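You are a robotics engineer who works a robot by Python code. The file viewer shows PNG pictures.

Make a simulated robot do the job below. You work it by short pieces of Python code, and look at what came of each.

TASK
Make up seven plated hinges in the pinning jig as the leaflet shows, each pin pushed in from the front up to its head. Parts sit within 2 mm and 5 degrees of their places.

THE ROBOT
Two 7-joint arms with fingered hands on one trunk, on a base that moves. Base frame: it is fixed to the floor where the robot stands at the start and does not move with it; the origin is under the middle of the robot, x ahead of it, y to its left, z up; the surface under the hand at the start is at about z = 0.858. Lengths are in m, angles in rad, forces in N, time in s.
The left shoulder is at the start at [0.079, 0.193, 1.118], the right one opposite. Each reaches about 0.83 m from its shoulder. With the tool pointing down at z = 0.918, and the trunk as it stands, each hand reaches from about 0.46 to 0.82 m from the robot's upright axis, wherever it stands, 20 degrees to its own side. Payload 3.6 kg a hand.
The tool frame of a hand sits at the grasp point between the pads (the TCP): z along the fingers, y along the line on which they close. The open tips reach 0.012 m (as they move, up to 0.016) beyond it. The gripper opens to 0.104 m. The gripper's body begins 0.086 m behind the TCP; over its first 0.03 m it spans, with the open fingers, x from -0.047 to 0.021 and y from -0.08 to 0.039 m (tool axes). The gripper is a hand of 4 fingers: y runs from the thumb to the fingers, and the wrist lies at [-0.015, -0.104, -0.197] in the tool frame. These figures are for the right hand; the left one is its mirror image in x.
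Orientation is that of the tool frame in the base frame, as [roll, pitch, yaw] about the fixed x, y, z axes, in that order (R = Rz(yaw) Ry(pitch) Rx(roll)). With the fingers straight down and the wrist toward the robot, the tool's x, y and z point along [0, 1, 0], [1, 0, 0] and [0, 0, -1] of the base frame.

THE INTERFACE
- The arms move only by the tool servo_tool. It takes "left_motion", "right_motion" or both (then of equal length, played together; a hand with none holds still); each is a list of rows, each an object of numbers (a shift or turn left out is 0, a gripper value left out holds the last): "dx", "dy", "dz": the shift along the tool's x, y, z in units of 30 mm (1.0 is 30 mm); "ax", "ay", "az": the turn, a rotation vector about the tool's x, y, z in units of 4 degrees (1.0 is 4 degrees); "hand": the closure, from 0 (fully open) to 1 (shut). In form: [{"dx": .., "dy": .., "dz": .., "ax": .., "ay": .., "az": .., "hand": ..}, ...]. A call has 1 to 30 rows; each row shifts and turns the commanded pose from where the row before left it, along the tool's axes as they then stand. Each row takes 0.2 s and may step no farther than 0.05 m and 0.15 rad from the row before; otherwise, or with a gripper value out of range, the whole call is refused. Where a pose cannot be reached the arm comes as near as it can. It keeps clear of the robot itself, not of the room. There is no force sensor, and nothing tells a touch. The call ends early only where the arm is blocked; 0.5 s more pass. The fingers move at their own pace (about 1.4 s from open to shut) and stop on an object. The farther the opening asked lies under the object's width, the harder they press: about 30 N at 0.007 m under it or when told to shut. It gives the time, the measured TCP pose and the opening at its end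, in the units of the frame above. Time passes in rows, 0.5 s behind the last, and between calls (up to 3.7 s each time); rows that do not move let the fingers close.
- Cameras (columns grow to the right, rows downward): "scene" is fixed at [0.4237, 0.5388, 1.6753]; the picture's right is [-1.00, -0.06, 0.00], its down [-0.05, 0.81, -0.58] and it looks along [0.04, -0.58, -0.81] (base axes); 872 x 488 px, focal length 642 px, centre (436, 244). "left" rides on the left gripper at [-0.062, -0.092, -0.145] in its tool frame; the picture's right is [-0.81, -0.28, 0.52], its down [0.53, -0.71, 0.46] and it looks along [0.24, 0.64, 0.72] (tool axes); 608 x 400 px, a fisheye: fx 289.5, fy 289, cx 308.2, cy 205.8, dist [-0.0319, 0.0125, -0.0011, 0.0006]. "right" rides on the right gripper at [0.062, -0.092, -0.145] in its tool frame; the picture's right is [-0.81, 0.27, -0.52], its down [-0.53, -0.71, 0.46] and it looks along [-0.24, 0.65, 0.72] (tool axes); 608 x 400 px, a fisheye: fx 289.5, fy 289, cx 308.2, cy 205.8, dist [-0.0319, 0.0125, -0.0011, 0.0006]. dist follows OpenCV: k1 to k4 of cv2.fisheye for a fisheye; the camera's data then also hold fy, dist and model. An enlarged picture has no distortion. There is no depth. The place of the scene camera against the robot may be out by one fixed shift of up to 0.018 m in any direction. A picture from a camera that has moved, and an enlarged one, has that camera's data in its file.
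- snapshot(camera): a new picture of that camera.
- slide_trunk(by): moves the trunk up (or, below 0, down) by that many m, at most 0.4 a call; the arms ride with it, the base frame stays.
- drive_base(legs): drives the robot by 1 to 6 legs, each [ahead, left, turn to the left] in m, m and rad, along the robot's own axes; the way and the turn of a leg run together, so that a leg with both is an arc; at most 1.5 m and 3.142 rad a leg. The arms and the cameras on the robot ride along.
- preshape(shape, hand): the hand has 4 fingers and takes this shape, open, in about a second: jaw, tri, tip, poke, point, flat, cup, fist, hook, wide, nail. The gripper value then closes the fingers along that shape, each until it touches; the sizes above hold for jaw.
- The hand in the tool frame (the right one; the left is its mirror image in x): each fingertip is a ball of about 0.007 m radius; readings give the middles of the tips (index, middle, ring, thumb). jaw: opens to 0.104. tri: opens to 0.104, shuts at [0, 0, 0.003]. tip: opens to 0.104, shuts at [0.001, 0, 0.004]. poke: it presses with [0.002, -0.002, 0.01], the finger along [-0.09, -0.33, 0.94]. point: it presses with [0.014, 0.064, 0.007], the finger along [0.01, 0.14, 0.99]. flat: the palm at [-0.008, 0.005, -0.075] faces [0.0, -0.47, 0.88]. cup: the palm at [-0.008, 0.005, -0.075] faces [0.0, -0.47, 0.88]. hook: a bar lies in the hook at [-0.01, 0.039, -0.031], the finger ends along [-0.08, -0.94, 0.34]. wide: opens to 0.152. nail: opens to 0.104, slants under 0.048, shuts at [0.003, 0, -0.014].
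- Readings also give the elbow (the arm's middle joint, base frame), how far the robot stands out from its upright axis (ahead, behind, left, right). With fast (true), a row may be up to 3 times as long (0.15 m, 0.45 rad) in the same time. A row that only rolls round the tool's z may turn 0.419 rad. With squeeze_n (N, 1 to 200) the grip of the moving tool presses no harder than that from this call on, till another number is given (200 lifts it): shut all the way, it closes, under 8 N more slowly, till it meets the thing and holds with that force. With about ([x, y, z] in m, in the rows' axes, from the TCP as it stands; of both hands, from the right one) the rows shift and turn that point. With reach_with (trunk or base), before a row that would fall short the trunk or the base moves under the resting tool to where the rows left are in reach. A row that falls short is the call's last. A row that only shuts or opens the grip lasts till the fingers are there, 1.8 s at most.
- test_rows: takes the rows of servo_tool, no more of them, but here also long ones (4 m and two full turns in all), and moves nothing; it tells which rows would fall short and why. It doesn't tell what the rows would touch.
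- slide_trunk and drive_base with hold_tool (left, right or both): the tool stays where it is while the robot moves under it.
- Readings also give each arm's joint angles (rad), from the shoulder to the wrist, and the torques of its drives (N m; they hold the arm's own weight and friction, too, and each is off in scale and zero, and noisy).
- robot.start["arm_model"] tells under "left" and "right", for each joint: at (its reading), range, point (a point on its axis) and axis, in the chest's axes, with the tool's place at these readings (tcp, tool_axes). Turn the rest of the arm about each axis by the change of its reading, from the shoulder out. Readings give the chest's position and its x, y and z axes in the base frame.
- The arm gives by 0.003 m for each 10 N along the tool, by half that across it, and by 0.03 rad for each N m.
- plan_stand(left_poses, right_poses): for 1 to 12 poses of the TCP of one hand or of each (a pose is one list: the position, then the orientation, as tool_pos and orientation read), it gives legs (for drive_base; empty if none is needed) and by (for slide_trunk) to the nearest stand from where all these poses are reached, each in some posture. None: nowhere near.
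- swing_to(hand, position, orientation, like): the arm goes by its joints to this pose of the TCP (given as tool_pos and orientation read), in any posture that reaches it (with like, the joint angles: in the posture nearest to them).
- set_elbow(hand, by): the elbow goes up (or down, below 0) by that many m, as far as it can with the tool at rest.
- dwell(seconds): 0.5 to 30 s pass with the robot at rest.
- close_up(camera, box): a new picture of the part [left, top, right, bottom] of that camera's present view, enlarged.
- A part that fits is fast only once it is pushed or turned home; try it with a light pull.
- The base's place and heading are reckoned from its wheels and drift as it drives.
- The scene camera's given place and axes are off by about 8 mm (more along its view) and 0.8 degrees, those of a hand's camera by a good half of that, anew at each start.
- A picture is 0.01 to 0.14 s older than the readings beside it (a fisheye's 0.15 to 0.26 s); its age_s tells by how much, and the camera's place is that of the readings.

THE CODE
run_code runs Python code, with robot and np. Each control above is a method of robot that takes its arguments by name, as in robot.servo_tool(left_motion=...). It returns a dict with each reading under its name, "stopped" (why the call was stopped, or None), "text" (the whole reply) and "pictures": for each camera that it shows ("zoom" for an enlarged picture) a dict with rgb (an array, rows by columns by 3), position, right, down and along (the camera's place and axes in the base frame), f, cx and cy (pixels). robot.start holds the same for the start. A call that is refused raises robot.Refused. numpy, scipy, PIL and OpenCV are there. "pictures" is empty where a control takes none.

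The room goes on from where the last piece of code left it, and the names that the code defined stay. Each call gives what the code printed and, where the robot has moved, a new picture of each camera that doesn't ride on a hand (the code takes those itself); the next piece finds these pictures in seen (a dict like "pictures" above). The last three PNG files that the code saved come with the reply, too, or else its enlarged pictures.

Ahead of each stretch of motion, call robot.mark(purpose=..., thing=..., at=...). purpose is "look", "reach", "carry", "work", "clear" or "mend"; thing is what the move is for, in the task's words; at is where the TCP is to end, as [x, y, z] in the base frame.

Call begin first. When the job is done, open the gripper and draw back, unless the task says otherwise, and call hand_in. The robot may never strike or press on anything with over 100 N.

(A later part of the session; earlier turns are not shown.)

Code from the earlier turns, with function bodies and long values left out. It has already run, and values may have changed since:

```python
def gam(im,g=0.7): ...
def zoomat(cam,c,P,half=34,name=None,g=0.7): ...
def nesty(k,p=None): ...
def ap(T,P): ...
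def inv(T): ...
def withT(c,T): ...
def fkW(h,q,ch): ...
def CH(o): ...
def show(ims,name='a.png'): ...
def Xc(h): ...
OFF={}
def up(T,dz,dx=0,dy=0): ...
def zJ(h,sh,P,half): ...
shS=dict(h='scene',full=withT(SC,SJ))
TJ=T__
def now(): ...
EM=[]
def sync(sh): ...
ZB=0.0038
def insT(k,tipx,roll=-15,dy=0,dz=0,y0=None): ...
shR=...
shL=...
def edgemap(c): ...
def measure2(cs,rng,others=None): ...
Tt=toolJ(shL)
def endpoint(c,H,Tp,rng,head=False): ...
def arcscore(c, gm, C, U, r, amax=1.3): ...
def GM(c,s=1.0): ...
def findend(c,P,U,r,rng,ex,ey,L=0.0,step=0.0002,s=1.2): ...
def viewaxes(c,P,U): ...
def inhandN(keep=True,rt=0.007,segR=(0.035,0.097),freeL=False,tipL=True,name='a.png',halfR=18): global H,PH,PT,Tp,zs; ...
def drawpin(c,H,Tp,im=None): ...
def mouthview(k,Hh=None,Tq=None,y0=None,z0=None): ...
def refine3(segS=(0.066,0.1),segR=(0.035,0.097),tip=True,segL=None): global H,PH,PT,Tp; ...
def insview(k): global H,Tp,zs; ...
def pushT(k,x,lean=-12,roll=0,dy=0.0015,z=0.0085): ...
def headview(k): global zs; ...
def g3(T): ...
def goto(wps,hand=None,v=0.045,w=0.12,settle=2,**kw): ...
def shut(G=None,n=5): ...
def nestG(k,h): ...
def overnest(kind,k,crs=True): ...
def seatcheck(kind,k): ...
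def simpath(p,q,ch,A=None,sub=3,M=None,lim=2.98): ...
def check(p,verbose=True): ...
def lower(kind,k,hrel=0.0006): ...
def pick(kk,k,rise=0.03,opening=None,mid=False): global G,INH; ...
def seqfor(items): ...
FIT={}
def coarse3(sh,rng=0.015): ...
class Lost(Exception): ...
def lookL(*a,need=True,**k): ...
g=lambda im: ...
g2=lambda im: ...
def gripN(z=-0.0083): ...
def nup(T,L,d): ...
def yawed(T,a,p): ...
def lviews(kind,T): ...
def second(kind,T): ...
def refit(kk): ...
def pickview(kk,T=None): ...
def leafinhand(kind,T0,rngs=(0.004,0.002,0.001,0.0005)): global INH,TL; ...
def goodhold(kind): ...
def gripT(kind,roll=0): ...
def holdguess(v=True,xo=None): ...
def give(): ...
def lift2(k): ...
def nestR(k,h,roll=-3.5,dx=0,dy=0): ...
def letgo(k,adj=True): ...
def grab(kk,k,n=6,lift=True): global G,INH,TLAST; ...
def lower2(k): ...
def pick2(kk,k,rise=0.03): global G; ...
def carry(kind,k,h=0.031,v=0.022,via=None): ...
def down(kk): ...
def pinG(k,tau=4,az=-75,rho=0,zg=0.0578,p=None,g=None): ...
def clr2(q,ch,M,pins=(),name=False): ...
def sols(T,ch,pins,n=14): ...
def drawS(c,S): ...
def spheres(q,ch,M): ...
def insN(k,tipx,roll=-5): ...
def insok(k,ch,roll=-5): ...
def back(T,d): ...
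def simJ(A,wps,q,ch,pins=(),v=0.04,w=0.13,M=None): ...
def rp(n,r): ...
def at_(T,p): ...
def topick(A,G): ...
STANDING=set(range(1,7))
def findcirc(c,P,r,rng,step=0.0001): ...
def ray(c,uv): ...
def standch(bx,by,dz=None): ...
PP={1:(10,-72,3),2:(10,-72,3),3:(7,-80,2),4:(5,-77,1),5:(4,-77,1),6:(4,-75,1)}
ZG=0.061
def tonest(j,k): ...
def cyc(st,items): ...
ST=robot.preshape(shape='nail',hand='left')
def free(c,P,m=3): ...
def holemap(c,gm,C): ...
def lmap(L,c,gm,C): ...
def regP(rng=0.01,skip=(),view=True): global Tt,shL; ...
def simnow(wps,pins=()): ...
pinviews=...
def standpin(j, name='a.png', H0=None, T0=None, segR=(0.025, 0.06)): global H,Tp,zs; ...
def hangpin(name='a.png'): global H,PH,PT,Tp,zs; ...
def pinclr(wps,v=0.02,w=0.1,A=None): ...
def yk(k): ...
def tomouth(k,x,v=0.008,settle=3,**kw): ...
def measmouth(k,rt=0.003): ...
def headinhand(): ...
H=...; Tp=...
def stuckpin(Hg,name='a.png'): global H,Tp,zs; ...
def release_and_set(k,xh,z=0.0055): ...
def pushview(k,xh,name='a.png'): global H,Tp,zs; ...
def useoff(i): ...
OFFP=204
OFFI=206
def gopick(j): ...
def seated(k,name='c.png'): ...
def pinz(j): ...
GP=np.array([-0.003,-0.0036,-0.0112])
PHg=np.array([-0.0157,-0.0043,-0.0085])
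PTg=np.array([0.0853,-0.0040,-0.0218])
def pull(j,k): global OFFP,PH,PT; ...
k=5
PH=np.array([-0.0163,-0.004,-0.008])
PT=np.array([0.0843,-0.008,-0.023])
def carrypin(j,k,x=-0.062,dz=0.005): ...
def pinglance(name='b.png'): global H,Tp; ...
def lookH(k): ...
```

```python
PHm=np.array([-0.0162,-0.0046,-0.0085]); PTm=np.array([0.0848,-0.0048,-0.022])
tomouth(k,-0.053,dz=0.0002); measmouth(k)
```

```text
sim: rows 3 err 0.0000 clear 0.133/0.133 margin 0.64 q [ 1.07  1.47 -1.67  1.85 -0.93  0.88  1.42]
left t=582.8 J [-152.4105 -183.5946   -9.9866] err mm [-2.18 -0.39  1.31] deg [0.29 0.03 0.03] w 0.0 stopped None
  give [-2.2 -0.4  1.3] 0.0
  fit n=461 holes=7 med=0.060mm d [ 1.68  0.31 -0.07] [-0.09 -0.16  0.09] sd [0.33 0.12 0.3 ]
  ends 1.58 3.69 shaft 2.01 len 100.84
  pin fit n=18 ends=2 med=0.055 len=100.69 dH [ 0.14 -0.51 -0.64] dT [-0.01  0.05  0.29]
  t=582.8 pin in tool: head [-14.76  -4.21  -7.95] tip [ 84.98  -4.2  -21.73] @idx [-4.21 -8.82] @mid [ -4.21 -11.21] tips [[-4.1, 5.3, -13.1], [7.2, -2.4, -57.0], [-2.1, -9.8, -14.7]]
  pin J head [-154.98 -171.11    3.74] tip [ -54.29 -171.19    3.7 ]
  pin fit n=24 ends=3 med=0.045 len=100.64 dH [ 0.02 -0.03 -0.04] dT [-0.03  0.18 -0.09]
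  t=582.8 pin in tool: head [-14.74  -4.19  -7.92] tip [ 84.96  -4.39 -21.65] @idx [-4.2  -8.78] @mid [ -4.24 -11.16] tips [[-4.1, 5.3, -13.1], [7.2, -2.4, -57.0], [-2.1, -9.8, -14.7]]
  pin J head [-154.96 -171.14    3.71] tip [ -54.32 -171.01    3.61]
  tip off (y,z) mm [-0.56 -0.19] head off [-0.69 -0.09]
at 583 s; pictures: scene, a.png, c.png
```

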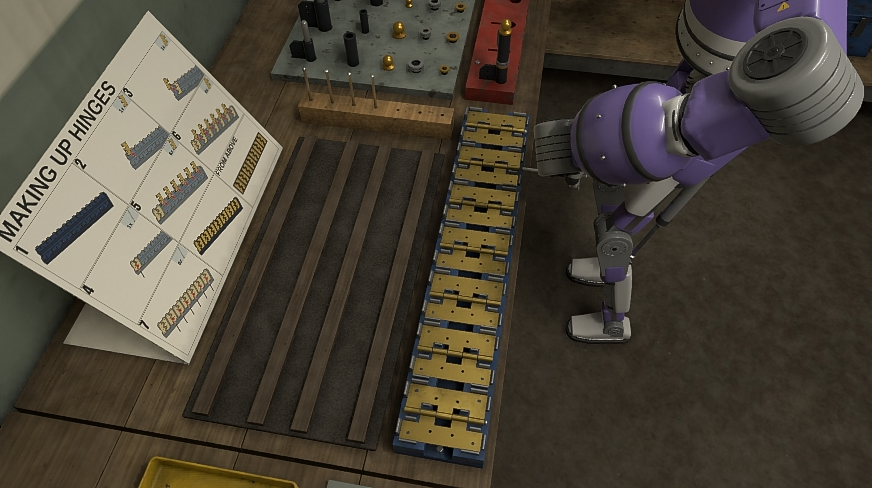

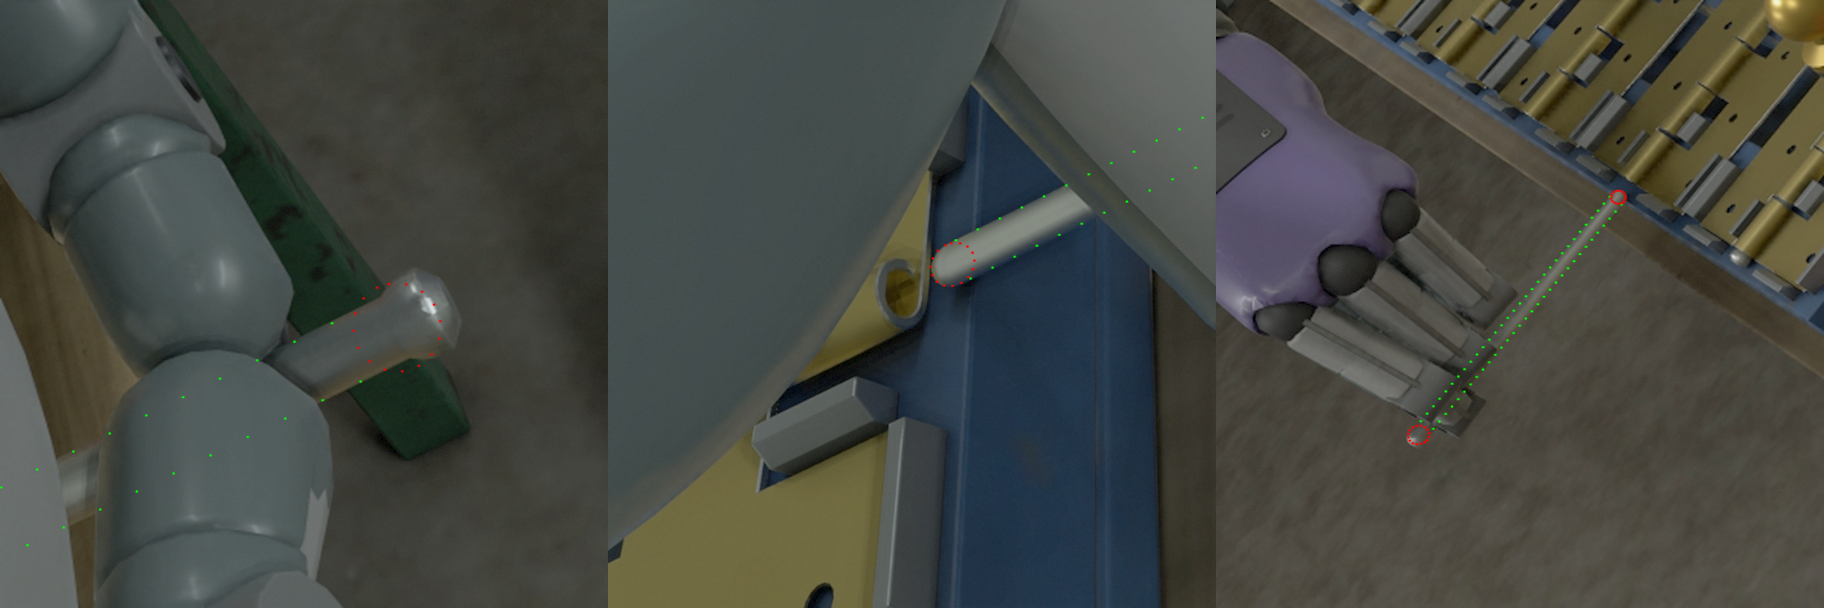

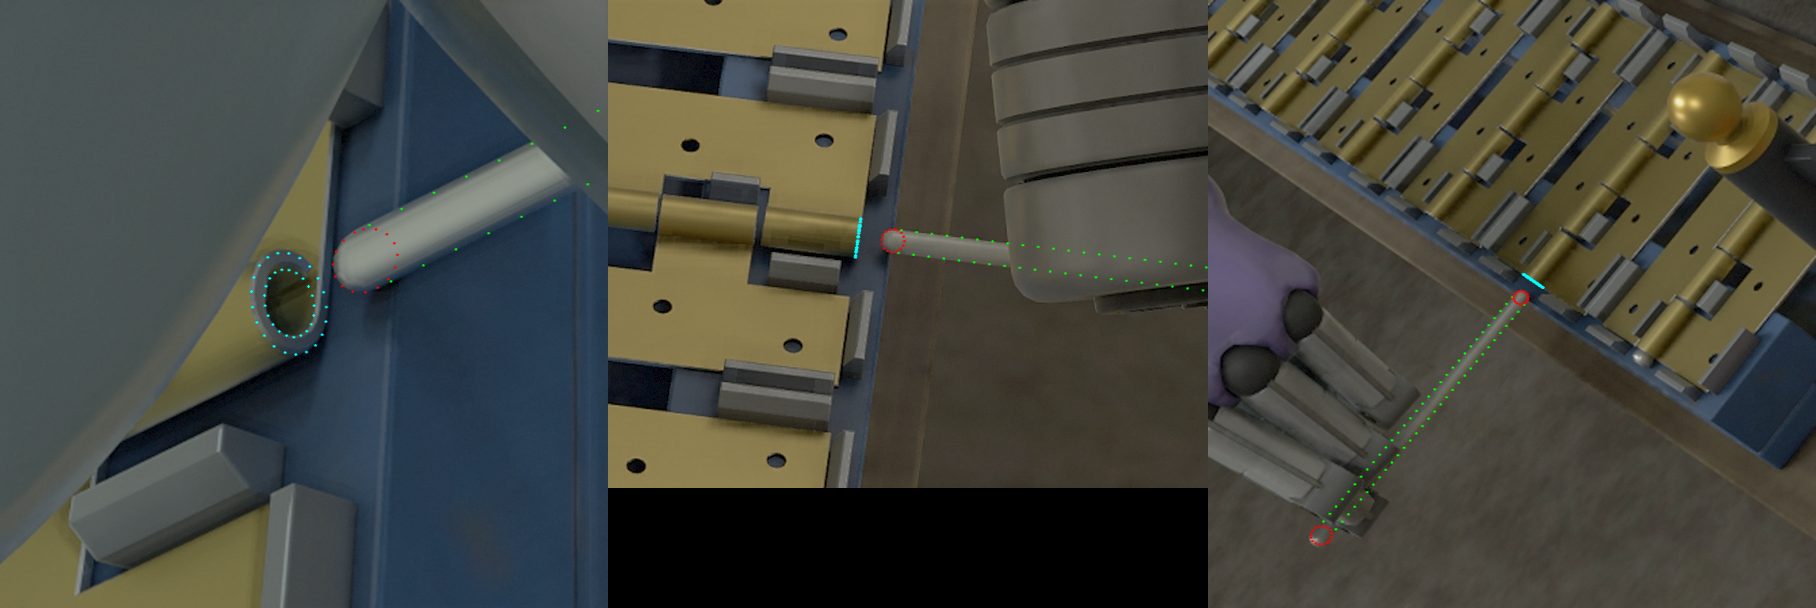

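```python
PH=np.array([-0.0163,-0.0044,-0.0081]); PT=np.array([0.0848,-0.0044,-0.0217])
def iT(x,**kw): return insT(k,x,roll=-5,y0=yk(k),**kw)
def feed(wps,settle=2):
    goto(wps,w=0.04,settle=settle); print('  give',np.round(give()*1000,1),ST['left_grip_width'])
    lookL(False,piv=[-0.04,nesty(k),0]); g_=ap(Tt,PH+(PT-PH)*0.13); print('  grip point',np.round(g_*1000,1),'off',np.round((g_[1:]-[yk(k),ZB])*1000,1),'tip by hand',np.round(ap(Tt,PT)*1000,1)); stuckpin(ap(Tt,PH))
robot.mark(purpose='work',thing='pin',at=ap(TJ,iT(0.02)[:3,3]).tolist())
feed([(iT(-0.0515),0.003),(iT(-0.036),0.004)])
```

```text
sim: rows 7 err 0.0000 clear 0.130/0.130 margin 0.66 q [ 1.09  1.43 -1.66  1.81 -0.93  0.9   1.43]
left t=584.7 J [-132.2    -182.4858  -10.5207] err mm [-0.43  0.03  1.06] deg [0.09 0.   0.02] w 0.0 stopped None
  give [-0.4  0.   1.1] 0.0
  fit n=474 holes=7 med=0.045mm d [ 0.4   0.7  -0.96] [0.21 0.11 0.01] sd [0.3  0.12 0.31]
  grip point [-125.2 -171.1    4.6] off [-0.7  0.8] tip by hand [ -36.4 -171.1    4.8]
  head [-138.3 -171.6    3.9] off [-1.1  0.1] tip x -36.5 gap 0.05 scores 2.0 2.7 in tool [-16.   -4.   -7.4]
at 585 s; pictures: scene, a.png
```

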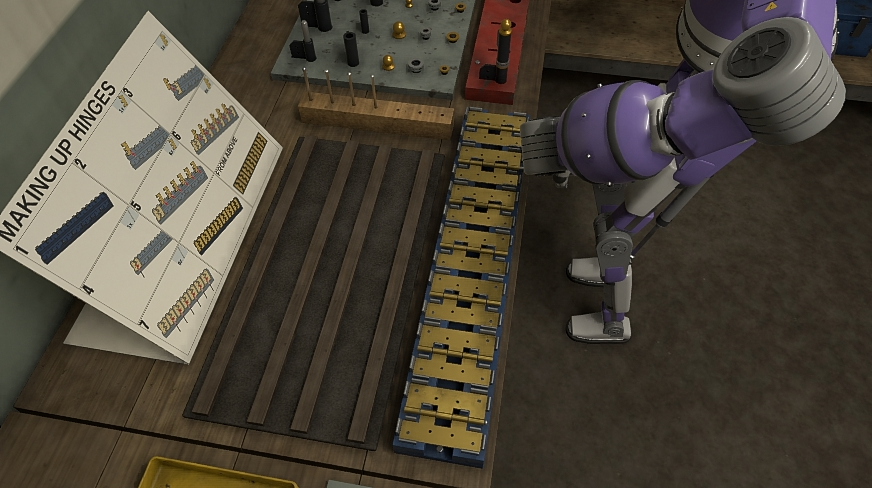

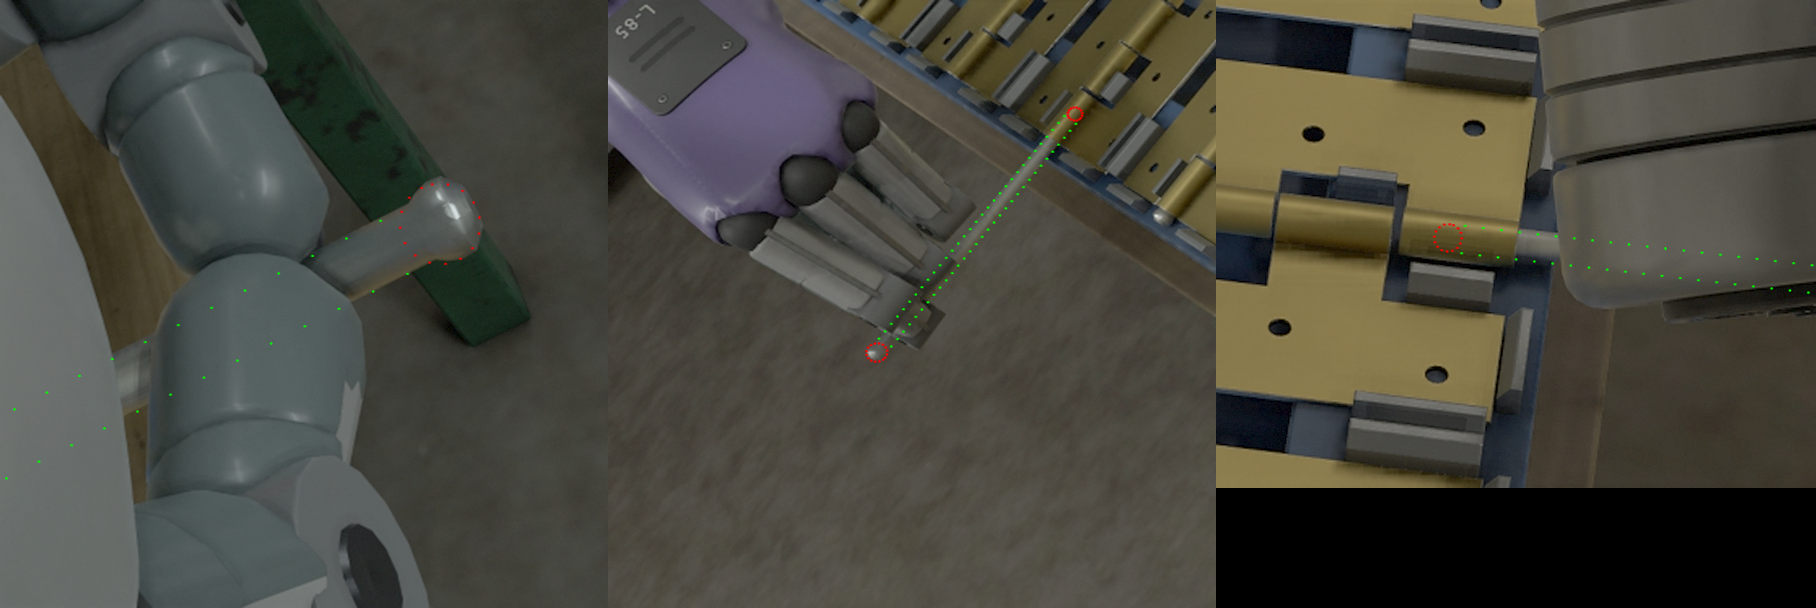

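```python
feed([(iT(-0.03,dz=0.0006,dy=0.0003),0.004),(iT(-0.002,dz=0.0006,dy=0.0003),0.005)])
```

```text
sim: rows 9 err 0.0000 clear 0.130/0.130 margin 0.70 q [ 1.24  1.35 -1.76  1.71 -0.89  0.94  1.44]
left t=587.0 J [ -97.1837 -182.2254  -10.8827] err mm [ 0.1  -0.88  1.1 ] deg [-0.13 -0.08  0.  ] w 0.0 stopped None
  give [ 0.1 -0.9  1.1] 0.0
  fit n=525 holes=7 med=0.038mm d [ 0.97 -2.21 -0.27] [ 0.08 -0.13  0.07] sd [0.27 0.14 0.36]
  grip point [ -91.7 -167.9    4.8] off [2.6 1. ] tip by hand [  -3.  -168.     4.6]
  head [-104.4 -168.7    3.2] off [ 1.7 -0.6] tip x -2.7 gap 0.28 scores 2.6 2.5 in tool [-15.5  -3.7  -6.5]
at 587 s; pictures: scene, a.png
```

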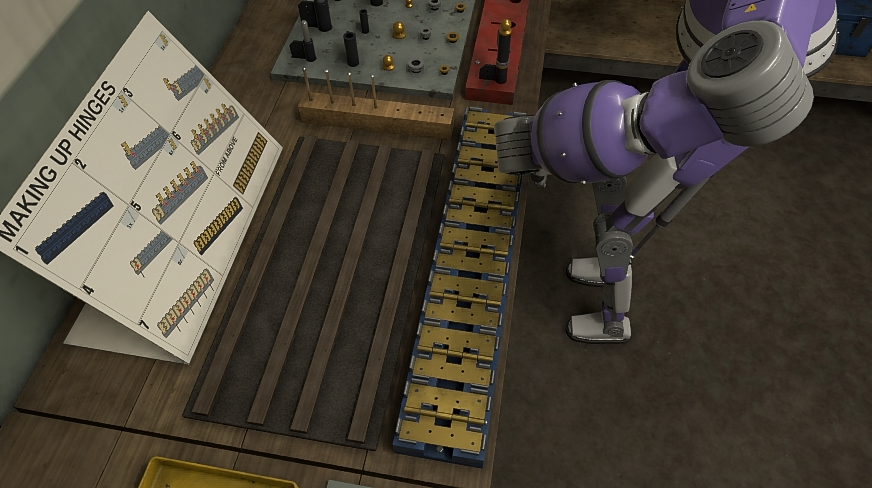

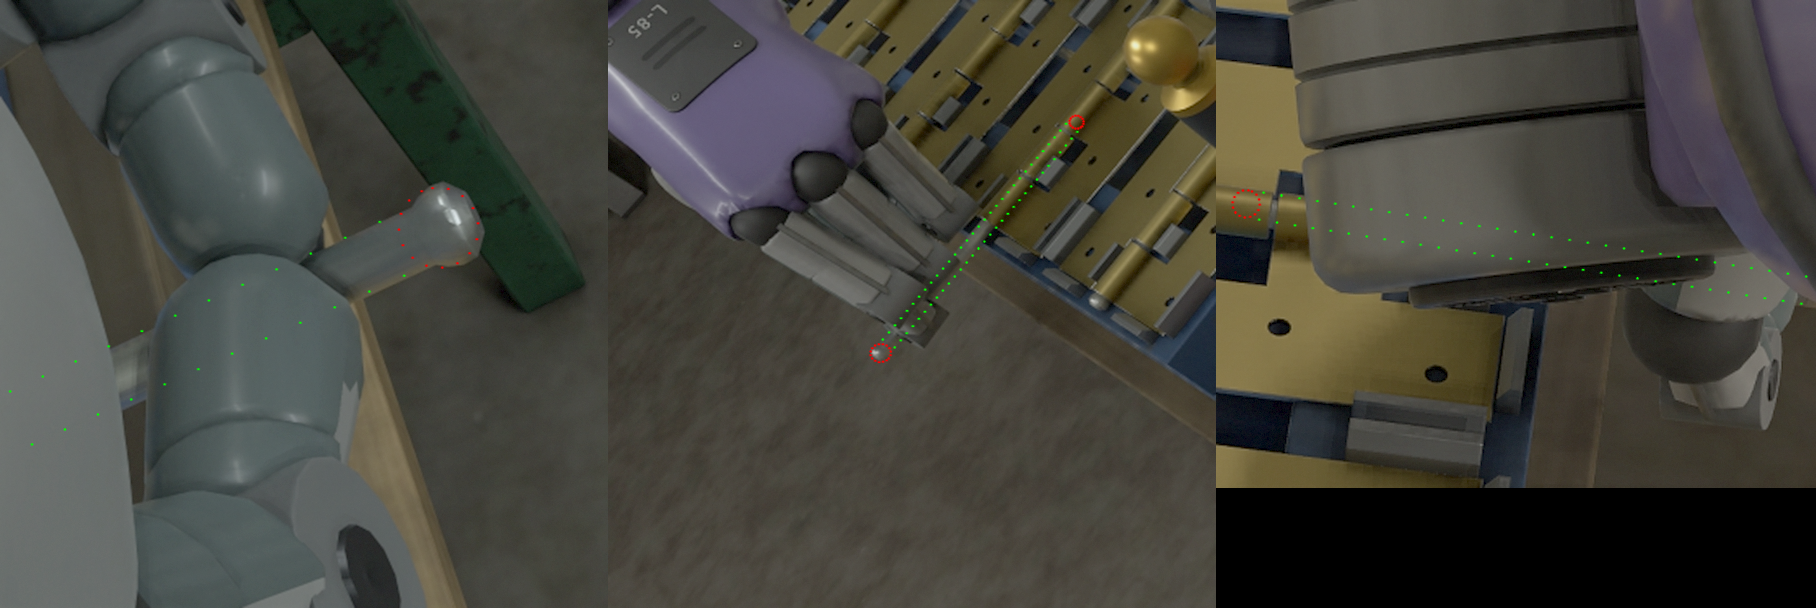

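```python
feed([(iT(0.002,dz=0.001,dy=0.0006),0.003),(iT(0.021,dz=0.001,dy=0.0006),0.005)])
```

```text
sim: rows 8 err 0.0000 clear 0.129/0.129 margin 0.80 q [ 1.25  1.29 -1.74  1.64 -0.87  0.97  1.44]
left t=589.1 J [ -73.2266 -183.7935  -10.0284] err mm [ 0.11 -0.57  2.02] deg [-0.21 -0.06 -0.07] w 0.0 stopped None
  give [ 0.1 -0.6  2. ] 0.0
  fit n=620 holes=5 med=0.034mm d [-0.35  1.32  0.59] [ 0.03  0.01 -0.01] sd [0.21 0.13 0.36]
  grip point [ -67.4 -171.2    4.2] off [-0.7  0.4] tip by hand [  21.4 -171.2    4.2]
  head [ -80.7 -171.5    3.4] off [-1.  -0.4] tip x 21.0 gap 0.05 scores 2.2 2.4 in tool [-16.2  -4.2  -7.3]
at 589 s; pictures: scene, a.png
```

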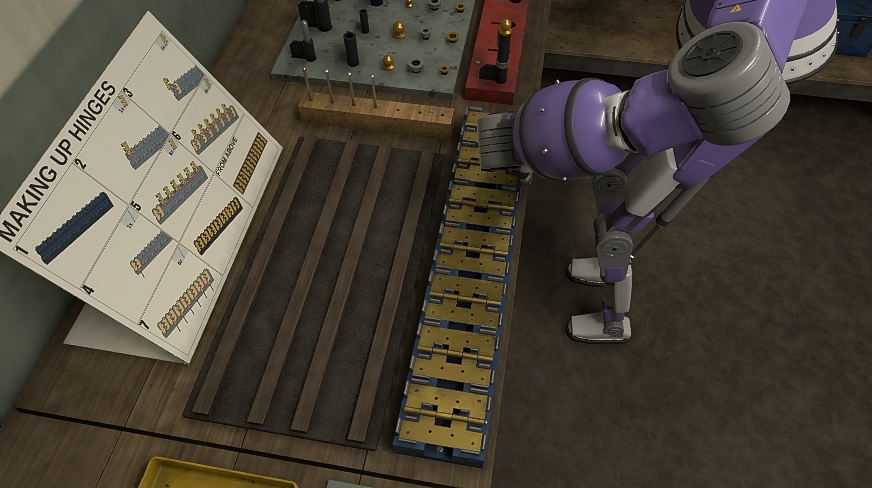

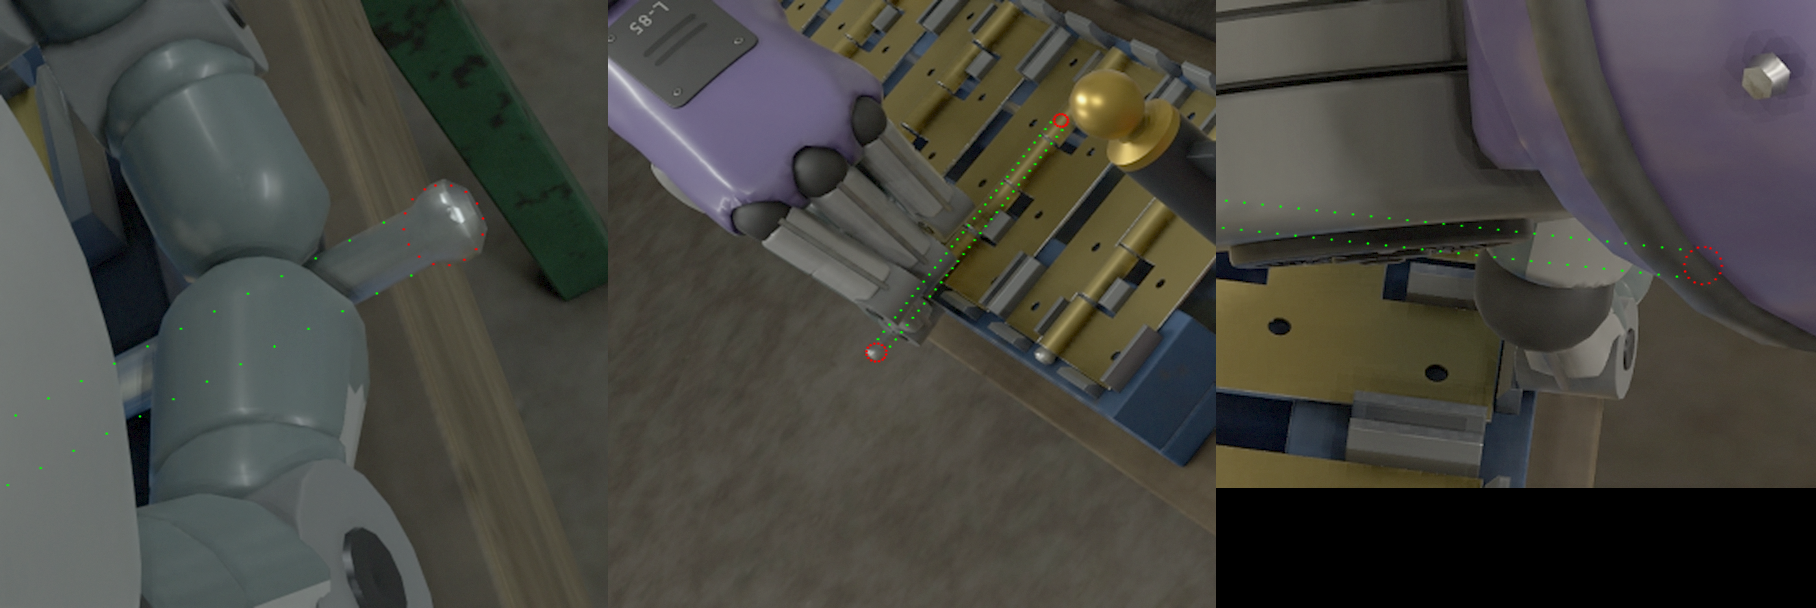

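```python
xh=H[0]; release_and_set(k,xh,z=0.0062)
lookH(k); pushview(k,xh)
```

```text
left t=590.6 J [ -73.3259 -183.8054  -10.0283] err mm [ 0.01 -0.57  2.02] deg [-0.19  0.05 -0.07] w 0.0163 stopped None
   sim    n=8 err 0.0001 clr 0.001 jig/7@0 marg 0.59 dq 0.12 [ 1.16  1.54 -1.77  1.92 -0.94  0.58  1.2 ]
  sim: rows 9 err 0.0001 clear 0.129/0.129 margin 0.59 q [ 1.16  1.54 -1.77  1.92 -0.94  0.58  1.19]
left t=592.9 J [-100.5683 -162.3812  -13.6402] err mm [ 0.14 -1.48 -0.07] deg [ 0.2  -0.25  0.16] w 0.0164 stopped None
  give [ 0.1 -1.5 -0.1] 0.0164 [[-0.0025, 0.0158, -0.0128], [0.0088, -0.004, -0.0474], [0.0249, -0.0065, -0.0554], [-0.0017, -0.0158, -0.0148]]
  coarse [ 8. -3. -6.]
  fit n=493 holes=6 med=0.046mm d [-9.06  3.75  7.08] [-0.49 -0.02 -0.09] sd [0.38 0.13 0.3 ]
  head right [ -79.9 -170.4    5.3] 2.5 left [ -81.3 -170.4    3.9] 2.0 index [ -97.  -170.7    3.6] axis y -170.4
at 593 s; pictures: scene, a.png
```

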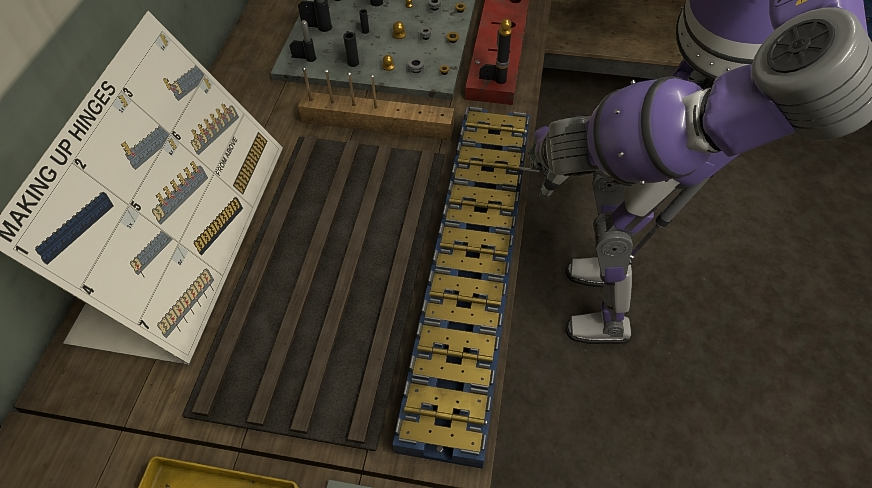

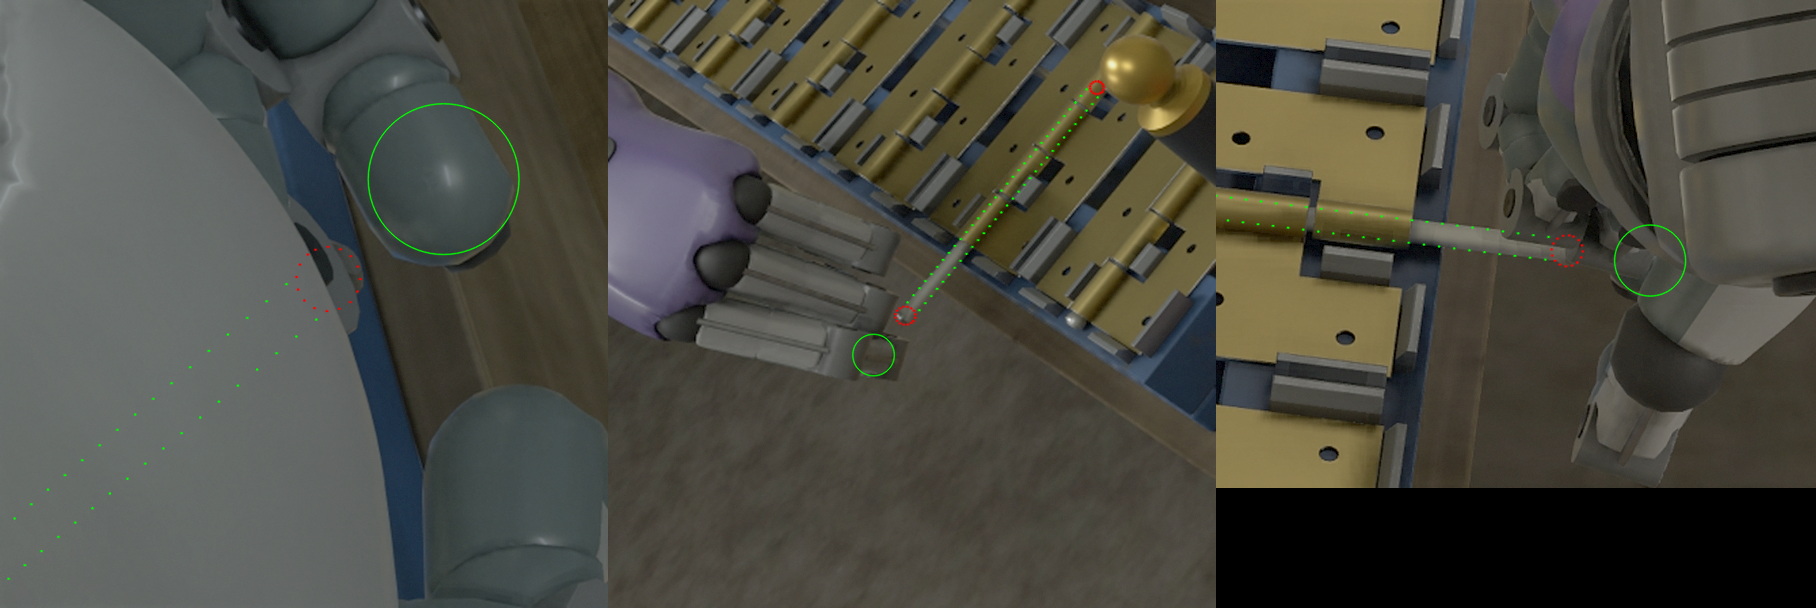

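```python
def pushhome(k,xh,xe=-0.0575):
    robot.mark(purpose='work',thing='pin',at=ap(TJ,pushT(k,xe)[:3,3]).tolist())
    wps=[(pushT(k,xh-0.010,z=0.006),0.005),(pushT(k,-0.079,z=0.0068),0.005),(pushT(k,-0.067,z=0.0085),0.005),(pushT(k,xe,z=0.0085),0.003)]
    goto(wps,settle=3); print('  give',np.round(give()*1000,1),ST['left_fingertips'][0]); pushlook(k)
def pushlook(k):
    y=yk(k); c0=robot.snapshot(camera='left')['pictures']['left']; T=now(); T[:3,3]+=TJ[:3,:3].T@give(); c0=withT(c0,T@Xc('left'))
    z=zoomat('left',c0,np.array([-0.053,y,0.004]),45); z2=zJ('right',shR,[-0.05,y,0.004],10); z3=zJ('scene',shS,[0.0,y,0.004],41)
    show([gam(z['rgb'],0.55),gam(z2['rgb'],0.6),gam(z3['rgb'],0.7)[:,100:800]])
pushhome(k,xh)
```

```text
sim: rows 11 err 0.0000 clear 0.143/0.143 margin 0.59 q [ 1.19  1.46 -1.72  1.83 -0.94  0.64  1.24]
left t=596.0 J [ -64.6598 -159.4064   -8.6989] err mm [-3.85  1.11  1.75] deg [ 0.15  0.   -0.16] w 0.0168 stopped None
  give [-3.8  1.1  1.7] [-0.0028, 0.0152, -0.0136]
at 596 s; pictures: scene, a.png
```

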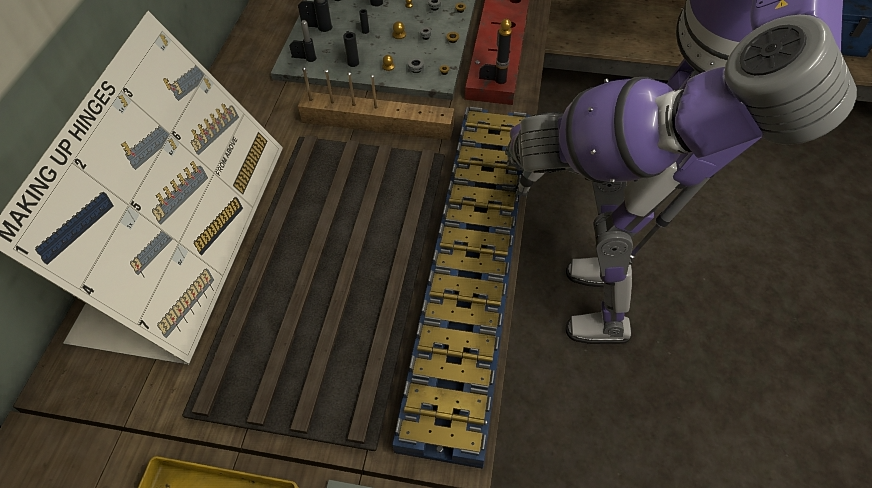

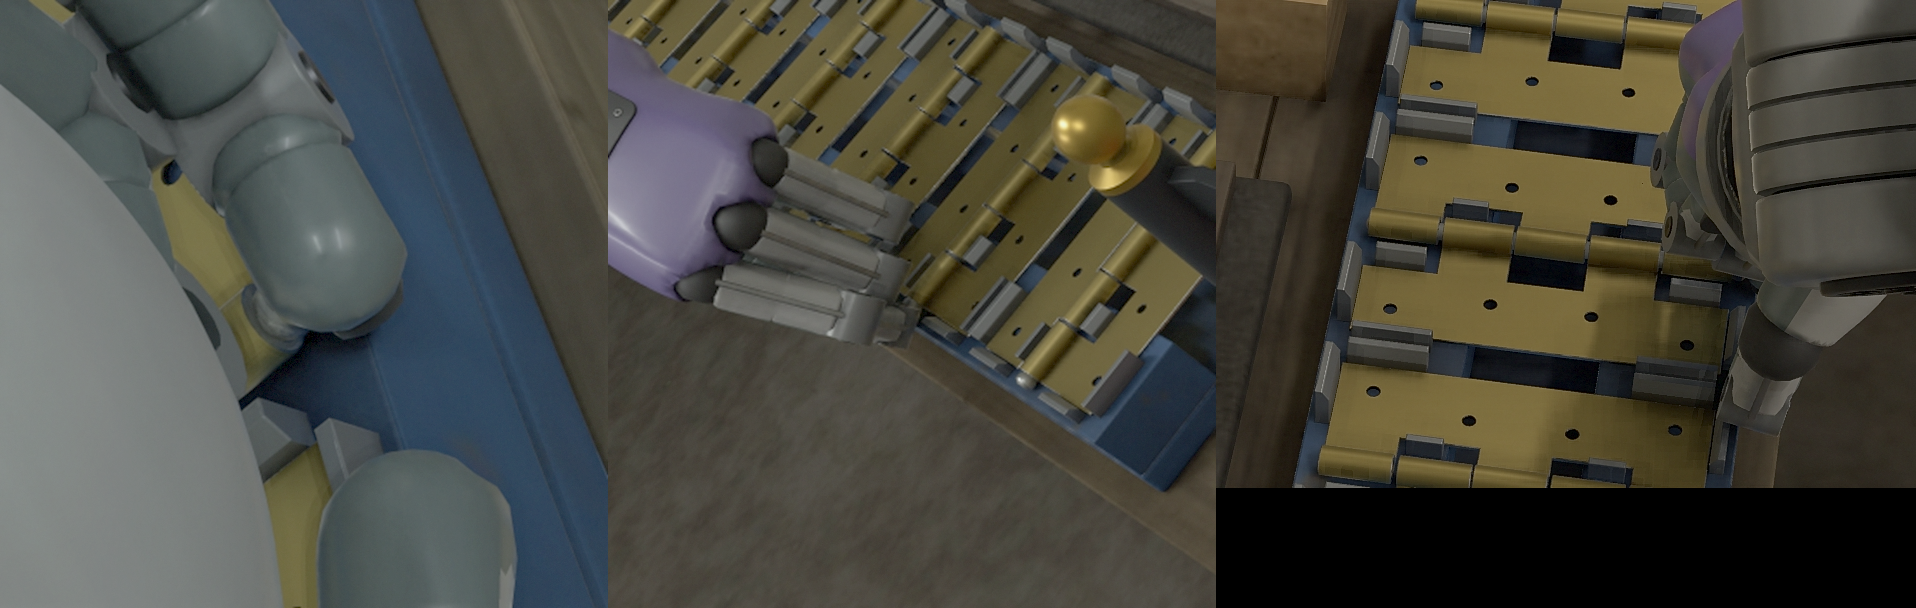

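```python
OFFI=[i for i,(s,T,C) in enumerate(EM) if abs(T[0,3]+0.139)<0.012 and abs(T[1,3]+0.177)<0.01][-1]; print(OFFI,OFFP,len(EM))
PHg,PTg=PHm.copy(),PTm.copy()
G=gopick(3)
if G is not None: regP(0.007,view=False); pinviews(3); seated(5)
```

```text
221 218 226
   sim    n=23 err 0.0002 clr -0.001 jig/6@0 marg 0.57 dq 0.11 [ 1.    0.81 -1.42  0.99  0.43  0.71  2.15]
  least clearance (np.float64(0.01653219606075775), 'stops/25')
  sim: rows 23 err 0.0002 clear 0.025/0.025 margin 0.57 q [ 1.    0.81 -1.42  0.99  0.43  0.71  2.15]
left t=601.3 J [ 199.845  -269.1137   59.3271] err mm [-1.89 -1.24  0.79] deg [ 0.27 -0.06  0.03] w 0.0157 stopped None
  give [-1.9 -1.2  0.8] [0.981, 0.798, -1.403, 0.981, 0.417, 0.71, 2.154]
  coarse [ 3.5  0.5 -0. ] score 4.78 of 5
  regP [('hole', 2, 3.4), ('head', 3, 1.9), ('head', 4, 2.8), ('head', 5, 2.6), ('head', 6, 2.1)] res mm [0.   0.75 0.2  0.35 0.21] moved [-2.8 -1.2 -0.4] [-0.04  0.08 -0.25] sd tool [0.28 0.16 0.27]
  pin in tool [ 1.7  2.4 12.8] want [ -3.   -0.3 -11.3] tips [[-3.1, 14.9, -12.5], [-2.7, -16.7, -15.5]]
  head x: right -51.0 (3.7) scene -51.0 (0.3)
at 601 s; pictures: scene, b.png, c.png
```

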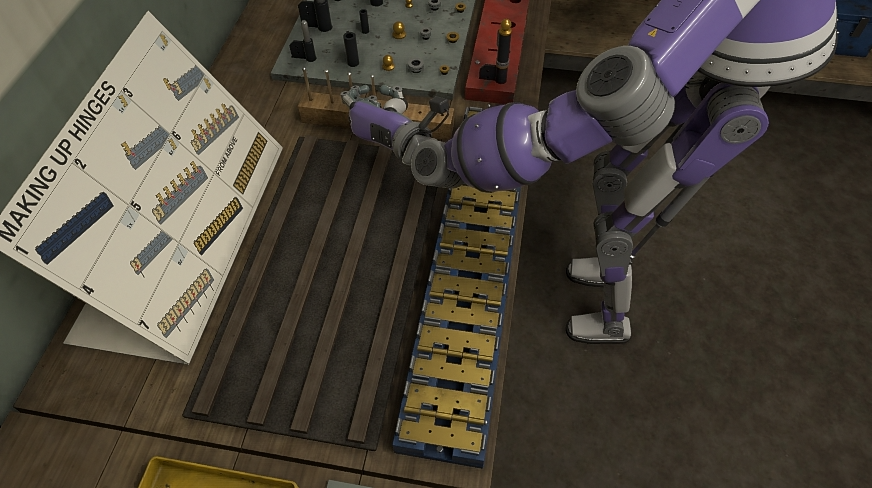

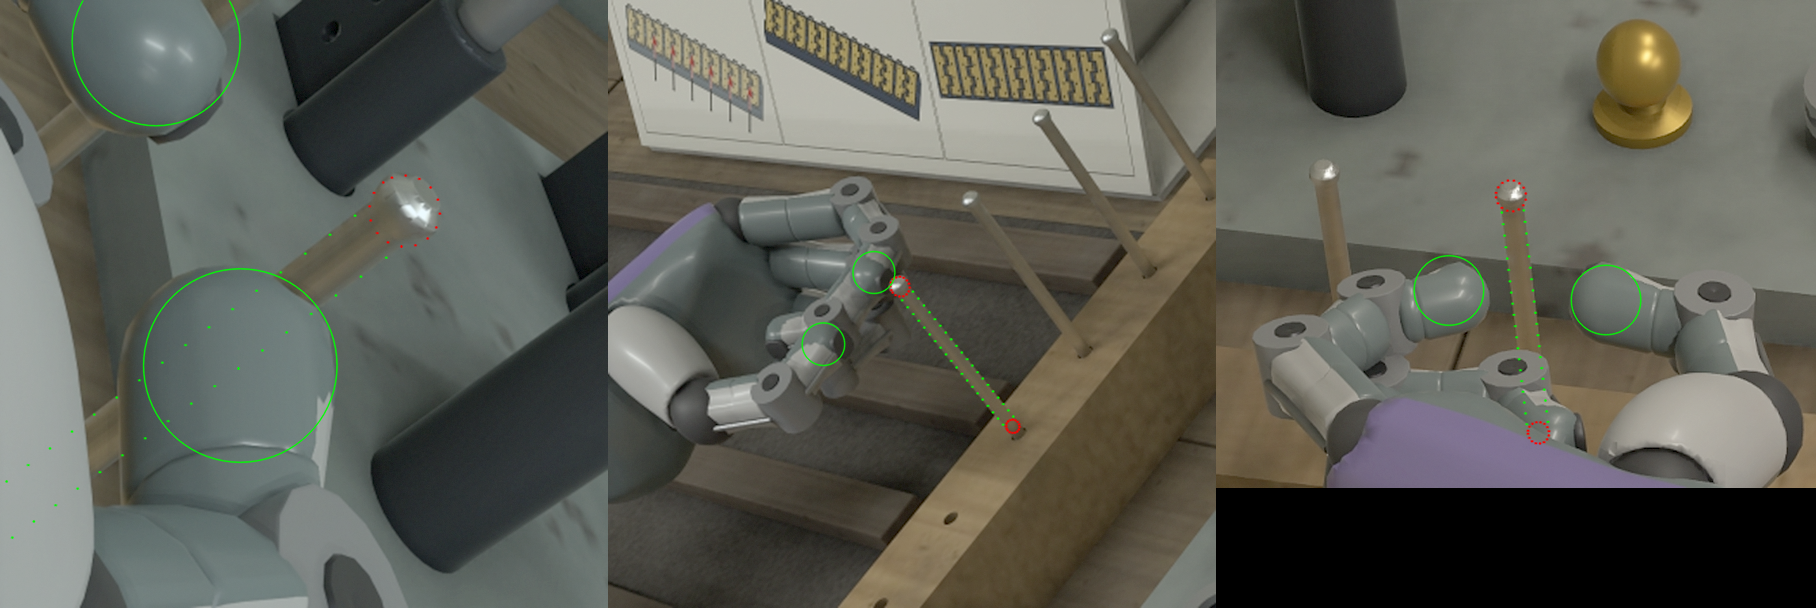

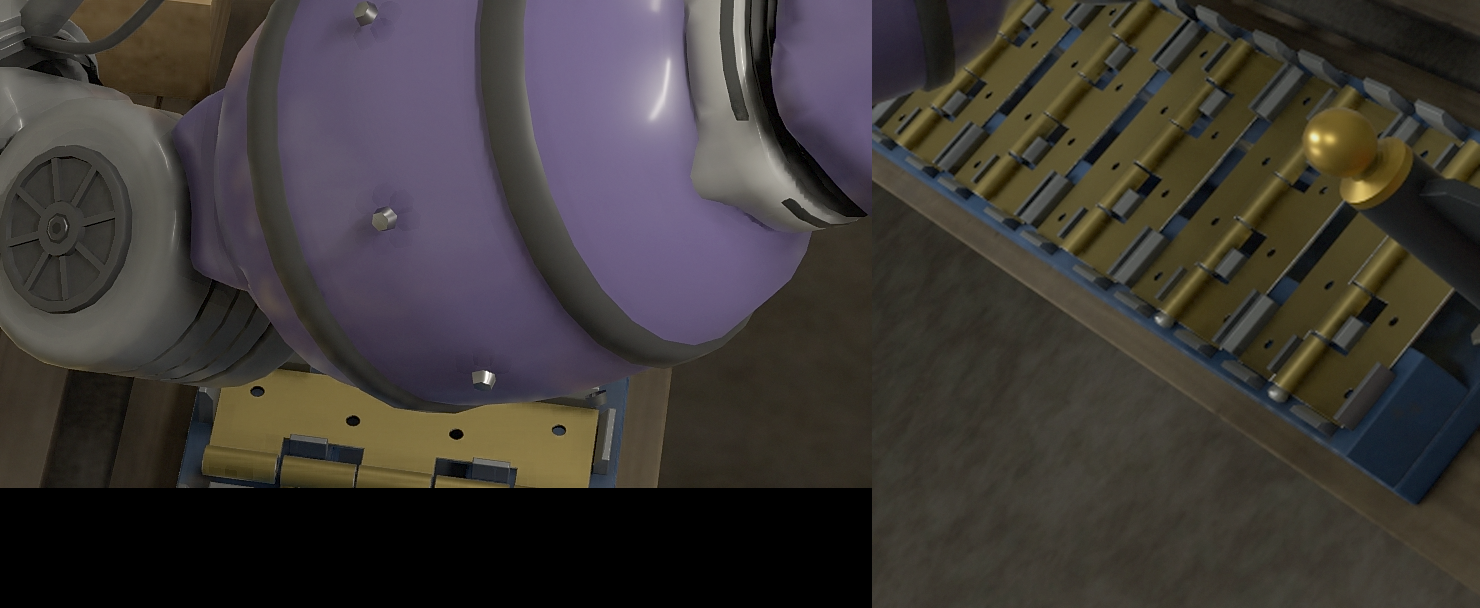

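```python
def movein(j,G,dz=0.0):
    sync(shL); Gz=up(back(G,-0.0006),dz); wps=[(up(back(Gz,0.012),0.0005),0.01),(Gz,0.007)]
    r=simnow(wps,pins=[i for i in STANDING if i!=j]); print('  ',[(round(float(c[0]),3),c[1]) for c in r['C']], 'no pins',simJ(now(),wps,np.array(ST['left_joint angles']),CH(ST),(),M=now()@inv(fkW('left',np.array(ST['left_joint angles']),CH(ST))[0]))['clr'])
    if r['clr'][0]<0.004: print('NOT MOVED'); return
    goto(wps); print('  give',np.round(give()*1000,1)); return tryshut(j)
def tryshut(j):
    regP(0.003,view=False); pz=pinz(j); print('  pin in tool',np.round(pz*1000,1))
    if -0.0135<pz[2]<-0.0102 and abs(pz[1]+0.0005)<0.0018 and FIT['sdP'].max()<0.0005:
        sync(shL); shut(None,5); print('  give',np.round(give()*1000,1), ST['left_grip_width']); regP(0.003,skip=(j,),view=False); standpin(j); return True
    pinviews(j); return False
movein(3,G)
```

```text
sim    n=5 err 0.0000 clr 0.004 pin4/6@4 marg 0.85 dq 0.02 [ 0.98  0.74 -1.4   0.95  0.42  0.69  2.14]
   [(0.014, 'stops/25'), (0.012, 'stops/25'), (0.01, 'pin4/6'), (0.006, 'pin4/6'), (0.004, 'pin4/6')] no pins (np.float64(0.010549723054486558), 'stops/25')
NOT MOVED
at 601 s; pictures: none, as the robot has not moved
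```

```python
q=np.array(ST['left_joint angles']); ch=CH(ST); M=now()@inv(fkW('left',q,ch)[0])
for tau,az,rho in [(9,-78,2),(9,-75,2),(10,-75,3),(10,-73,3),(9,-73,3),(11,-74,3)]:
    Gx=back(pinG(3,tau,az,rho,ZG),-0.0006); w=[(up(back(Gx,0.012),0.0005),0.01),(Gx,0.007)]
    a=simJ(now(),w,q,ch,(4,5),M=M); b=simJ(now(),w,q,ch,(),M=M); print(tau,az,rho,'pin %.4f'%a['clr'][0],'room %.4f'%b['clr'][0],b['clr'][1],'marg %.2f err %.4f'%(a['marg'],a['err']),np.round(a['q'],2))
```

```text
9 -78 2 pin 0.0038 room 0.0105 stops/25 marg 0.85 err 0.0000 [ 0.98  0.74 -1.4   0.95  0.42  0.69  2.14]
9 -75 2 pin 0.0053 room 0.0072 stops/25 marg 0.86 err 0.0001 [ 0.94  0.76 -1.34  1.02  0.46  0.61  2.07]
10 -75 3 pin 0.0052 room 0.0087 stops/25 marg 0.87 err 0.0001 [ 0.94  0.76 -1.34  1.02  0.46  0.61  2.05]
10 -73 3 pin 0.0062 room 0.0089 stops/25 marg 0.88 err 0.0001 [ 0.91  0.77 -1.3   1.07  0.49  0.56  2.  ]
9 -73 3 pin 0.0056 room 0.0056 stops/25 marg 0.88 err 0.0001 [ 0.9   0.76 -1.3   1.05  0.5   0.58  2.  ]
11 -74 3 pin 0.0056 room 0.0120 stops/25 marg 0.87 err 0.0002 [ 0.93  0.78 -1.32  1.06  0.47  0.56  2.02]
at 601 s; pictures: none, as the robot has not moved
```

```python
PP[3]=(10.5,-74,3); G=pinG(3,*PP[3],ZG); movein(3,G)
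```

```text
sim    n=5 err 0.0002 clr 0.006 pin4/6@4 marg 0.87 dq 0.06 [ 0.92  0.77 -1.32  1.05  0.47  0.57  2.02]
   [(0.015, 'stops/25'), (0.014, 'stops/25'), (0.012, 'stops/25'), (0.008, 'pin4/6'), (0.006, 'pin4/6')] no pins (np.float64(0.010378195968023092), 'stops/25')
  sim: rows 5 err 0.0001 clear 0.018/0.018 margin 0.87 q [ 0.92  0.77 -1.32  1.05  0.47  0.57  2.02]
left t=602.8 J [ 209.8663 -289.8544   51.371 ] err mm [-0.04  0.04  1.77] deg [ 0.03 -0.17  0.13] w 0.0157 stopped None
  give [-0.   0.   1.8]
  coarse [-1.  -1.  -0.5] score 4.96 of 5
  regP [('hole', 2, 3.3), ('head', 3, 4.0), ('head', 4, 2.8), ('head', 5, 2.2), ('head', 6, 2.1)] res mm [0.01 0.11 0.09 0.13 0.11] moved [1.3 1.  0.3] [-0.14 -0.05 -0.14] sd tool [0.14 0.11 0.21]
  pin in tool [ -2.9  -1.8 -11.2]
left t=604.7 J [ 209.7433 -289.6676   51.3716] err mm [-0.14  0.24  1.77] deg [ 0.03 -0.17  0.13] w 0.0001 stopped None
  give [-0.1  0.2  1.8] 0.0001
  coarse [0.5 0.  0. ] score 4.00 of 4
  regP [('hole', 2, 3.3), ('head', 4, 2.9), ('head', 5, 2.3), ('head', 6, 2.1)] res mm [0.02 0.06 0.28 0.23] moved [-0.  -0.1 -0.2] [0.27 0.28 0.14] sd tool [0.19 0.12 0.25]
  head score 2.39 [-2.1 -2.4 -0.4]
  head score 2.43 [-3.6  0.8 -2.3]
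  gap [np.float64(1.66), np.float64(1.66)]
  head [ 206.2 -268.4   73.2] moved [-4.2  0.7 -0.3] tilt deg [ 2.9 -0.5]
  t=604.7 pin in tool: head [-15.07  -5.05 -15.33] tip [84.66 -5.92  5.07] @idx [ -5.11 -13.98] @mid [ -5.26 -10.44] tips [[-4.3, 4.5, -13.5], [9.5, -4.3, -53.0], [-3.0, -10.4, -15.3]]
at 605 s; pictures: scene, a.png
```

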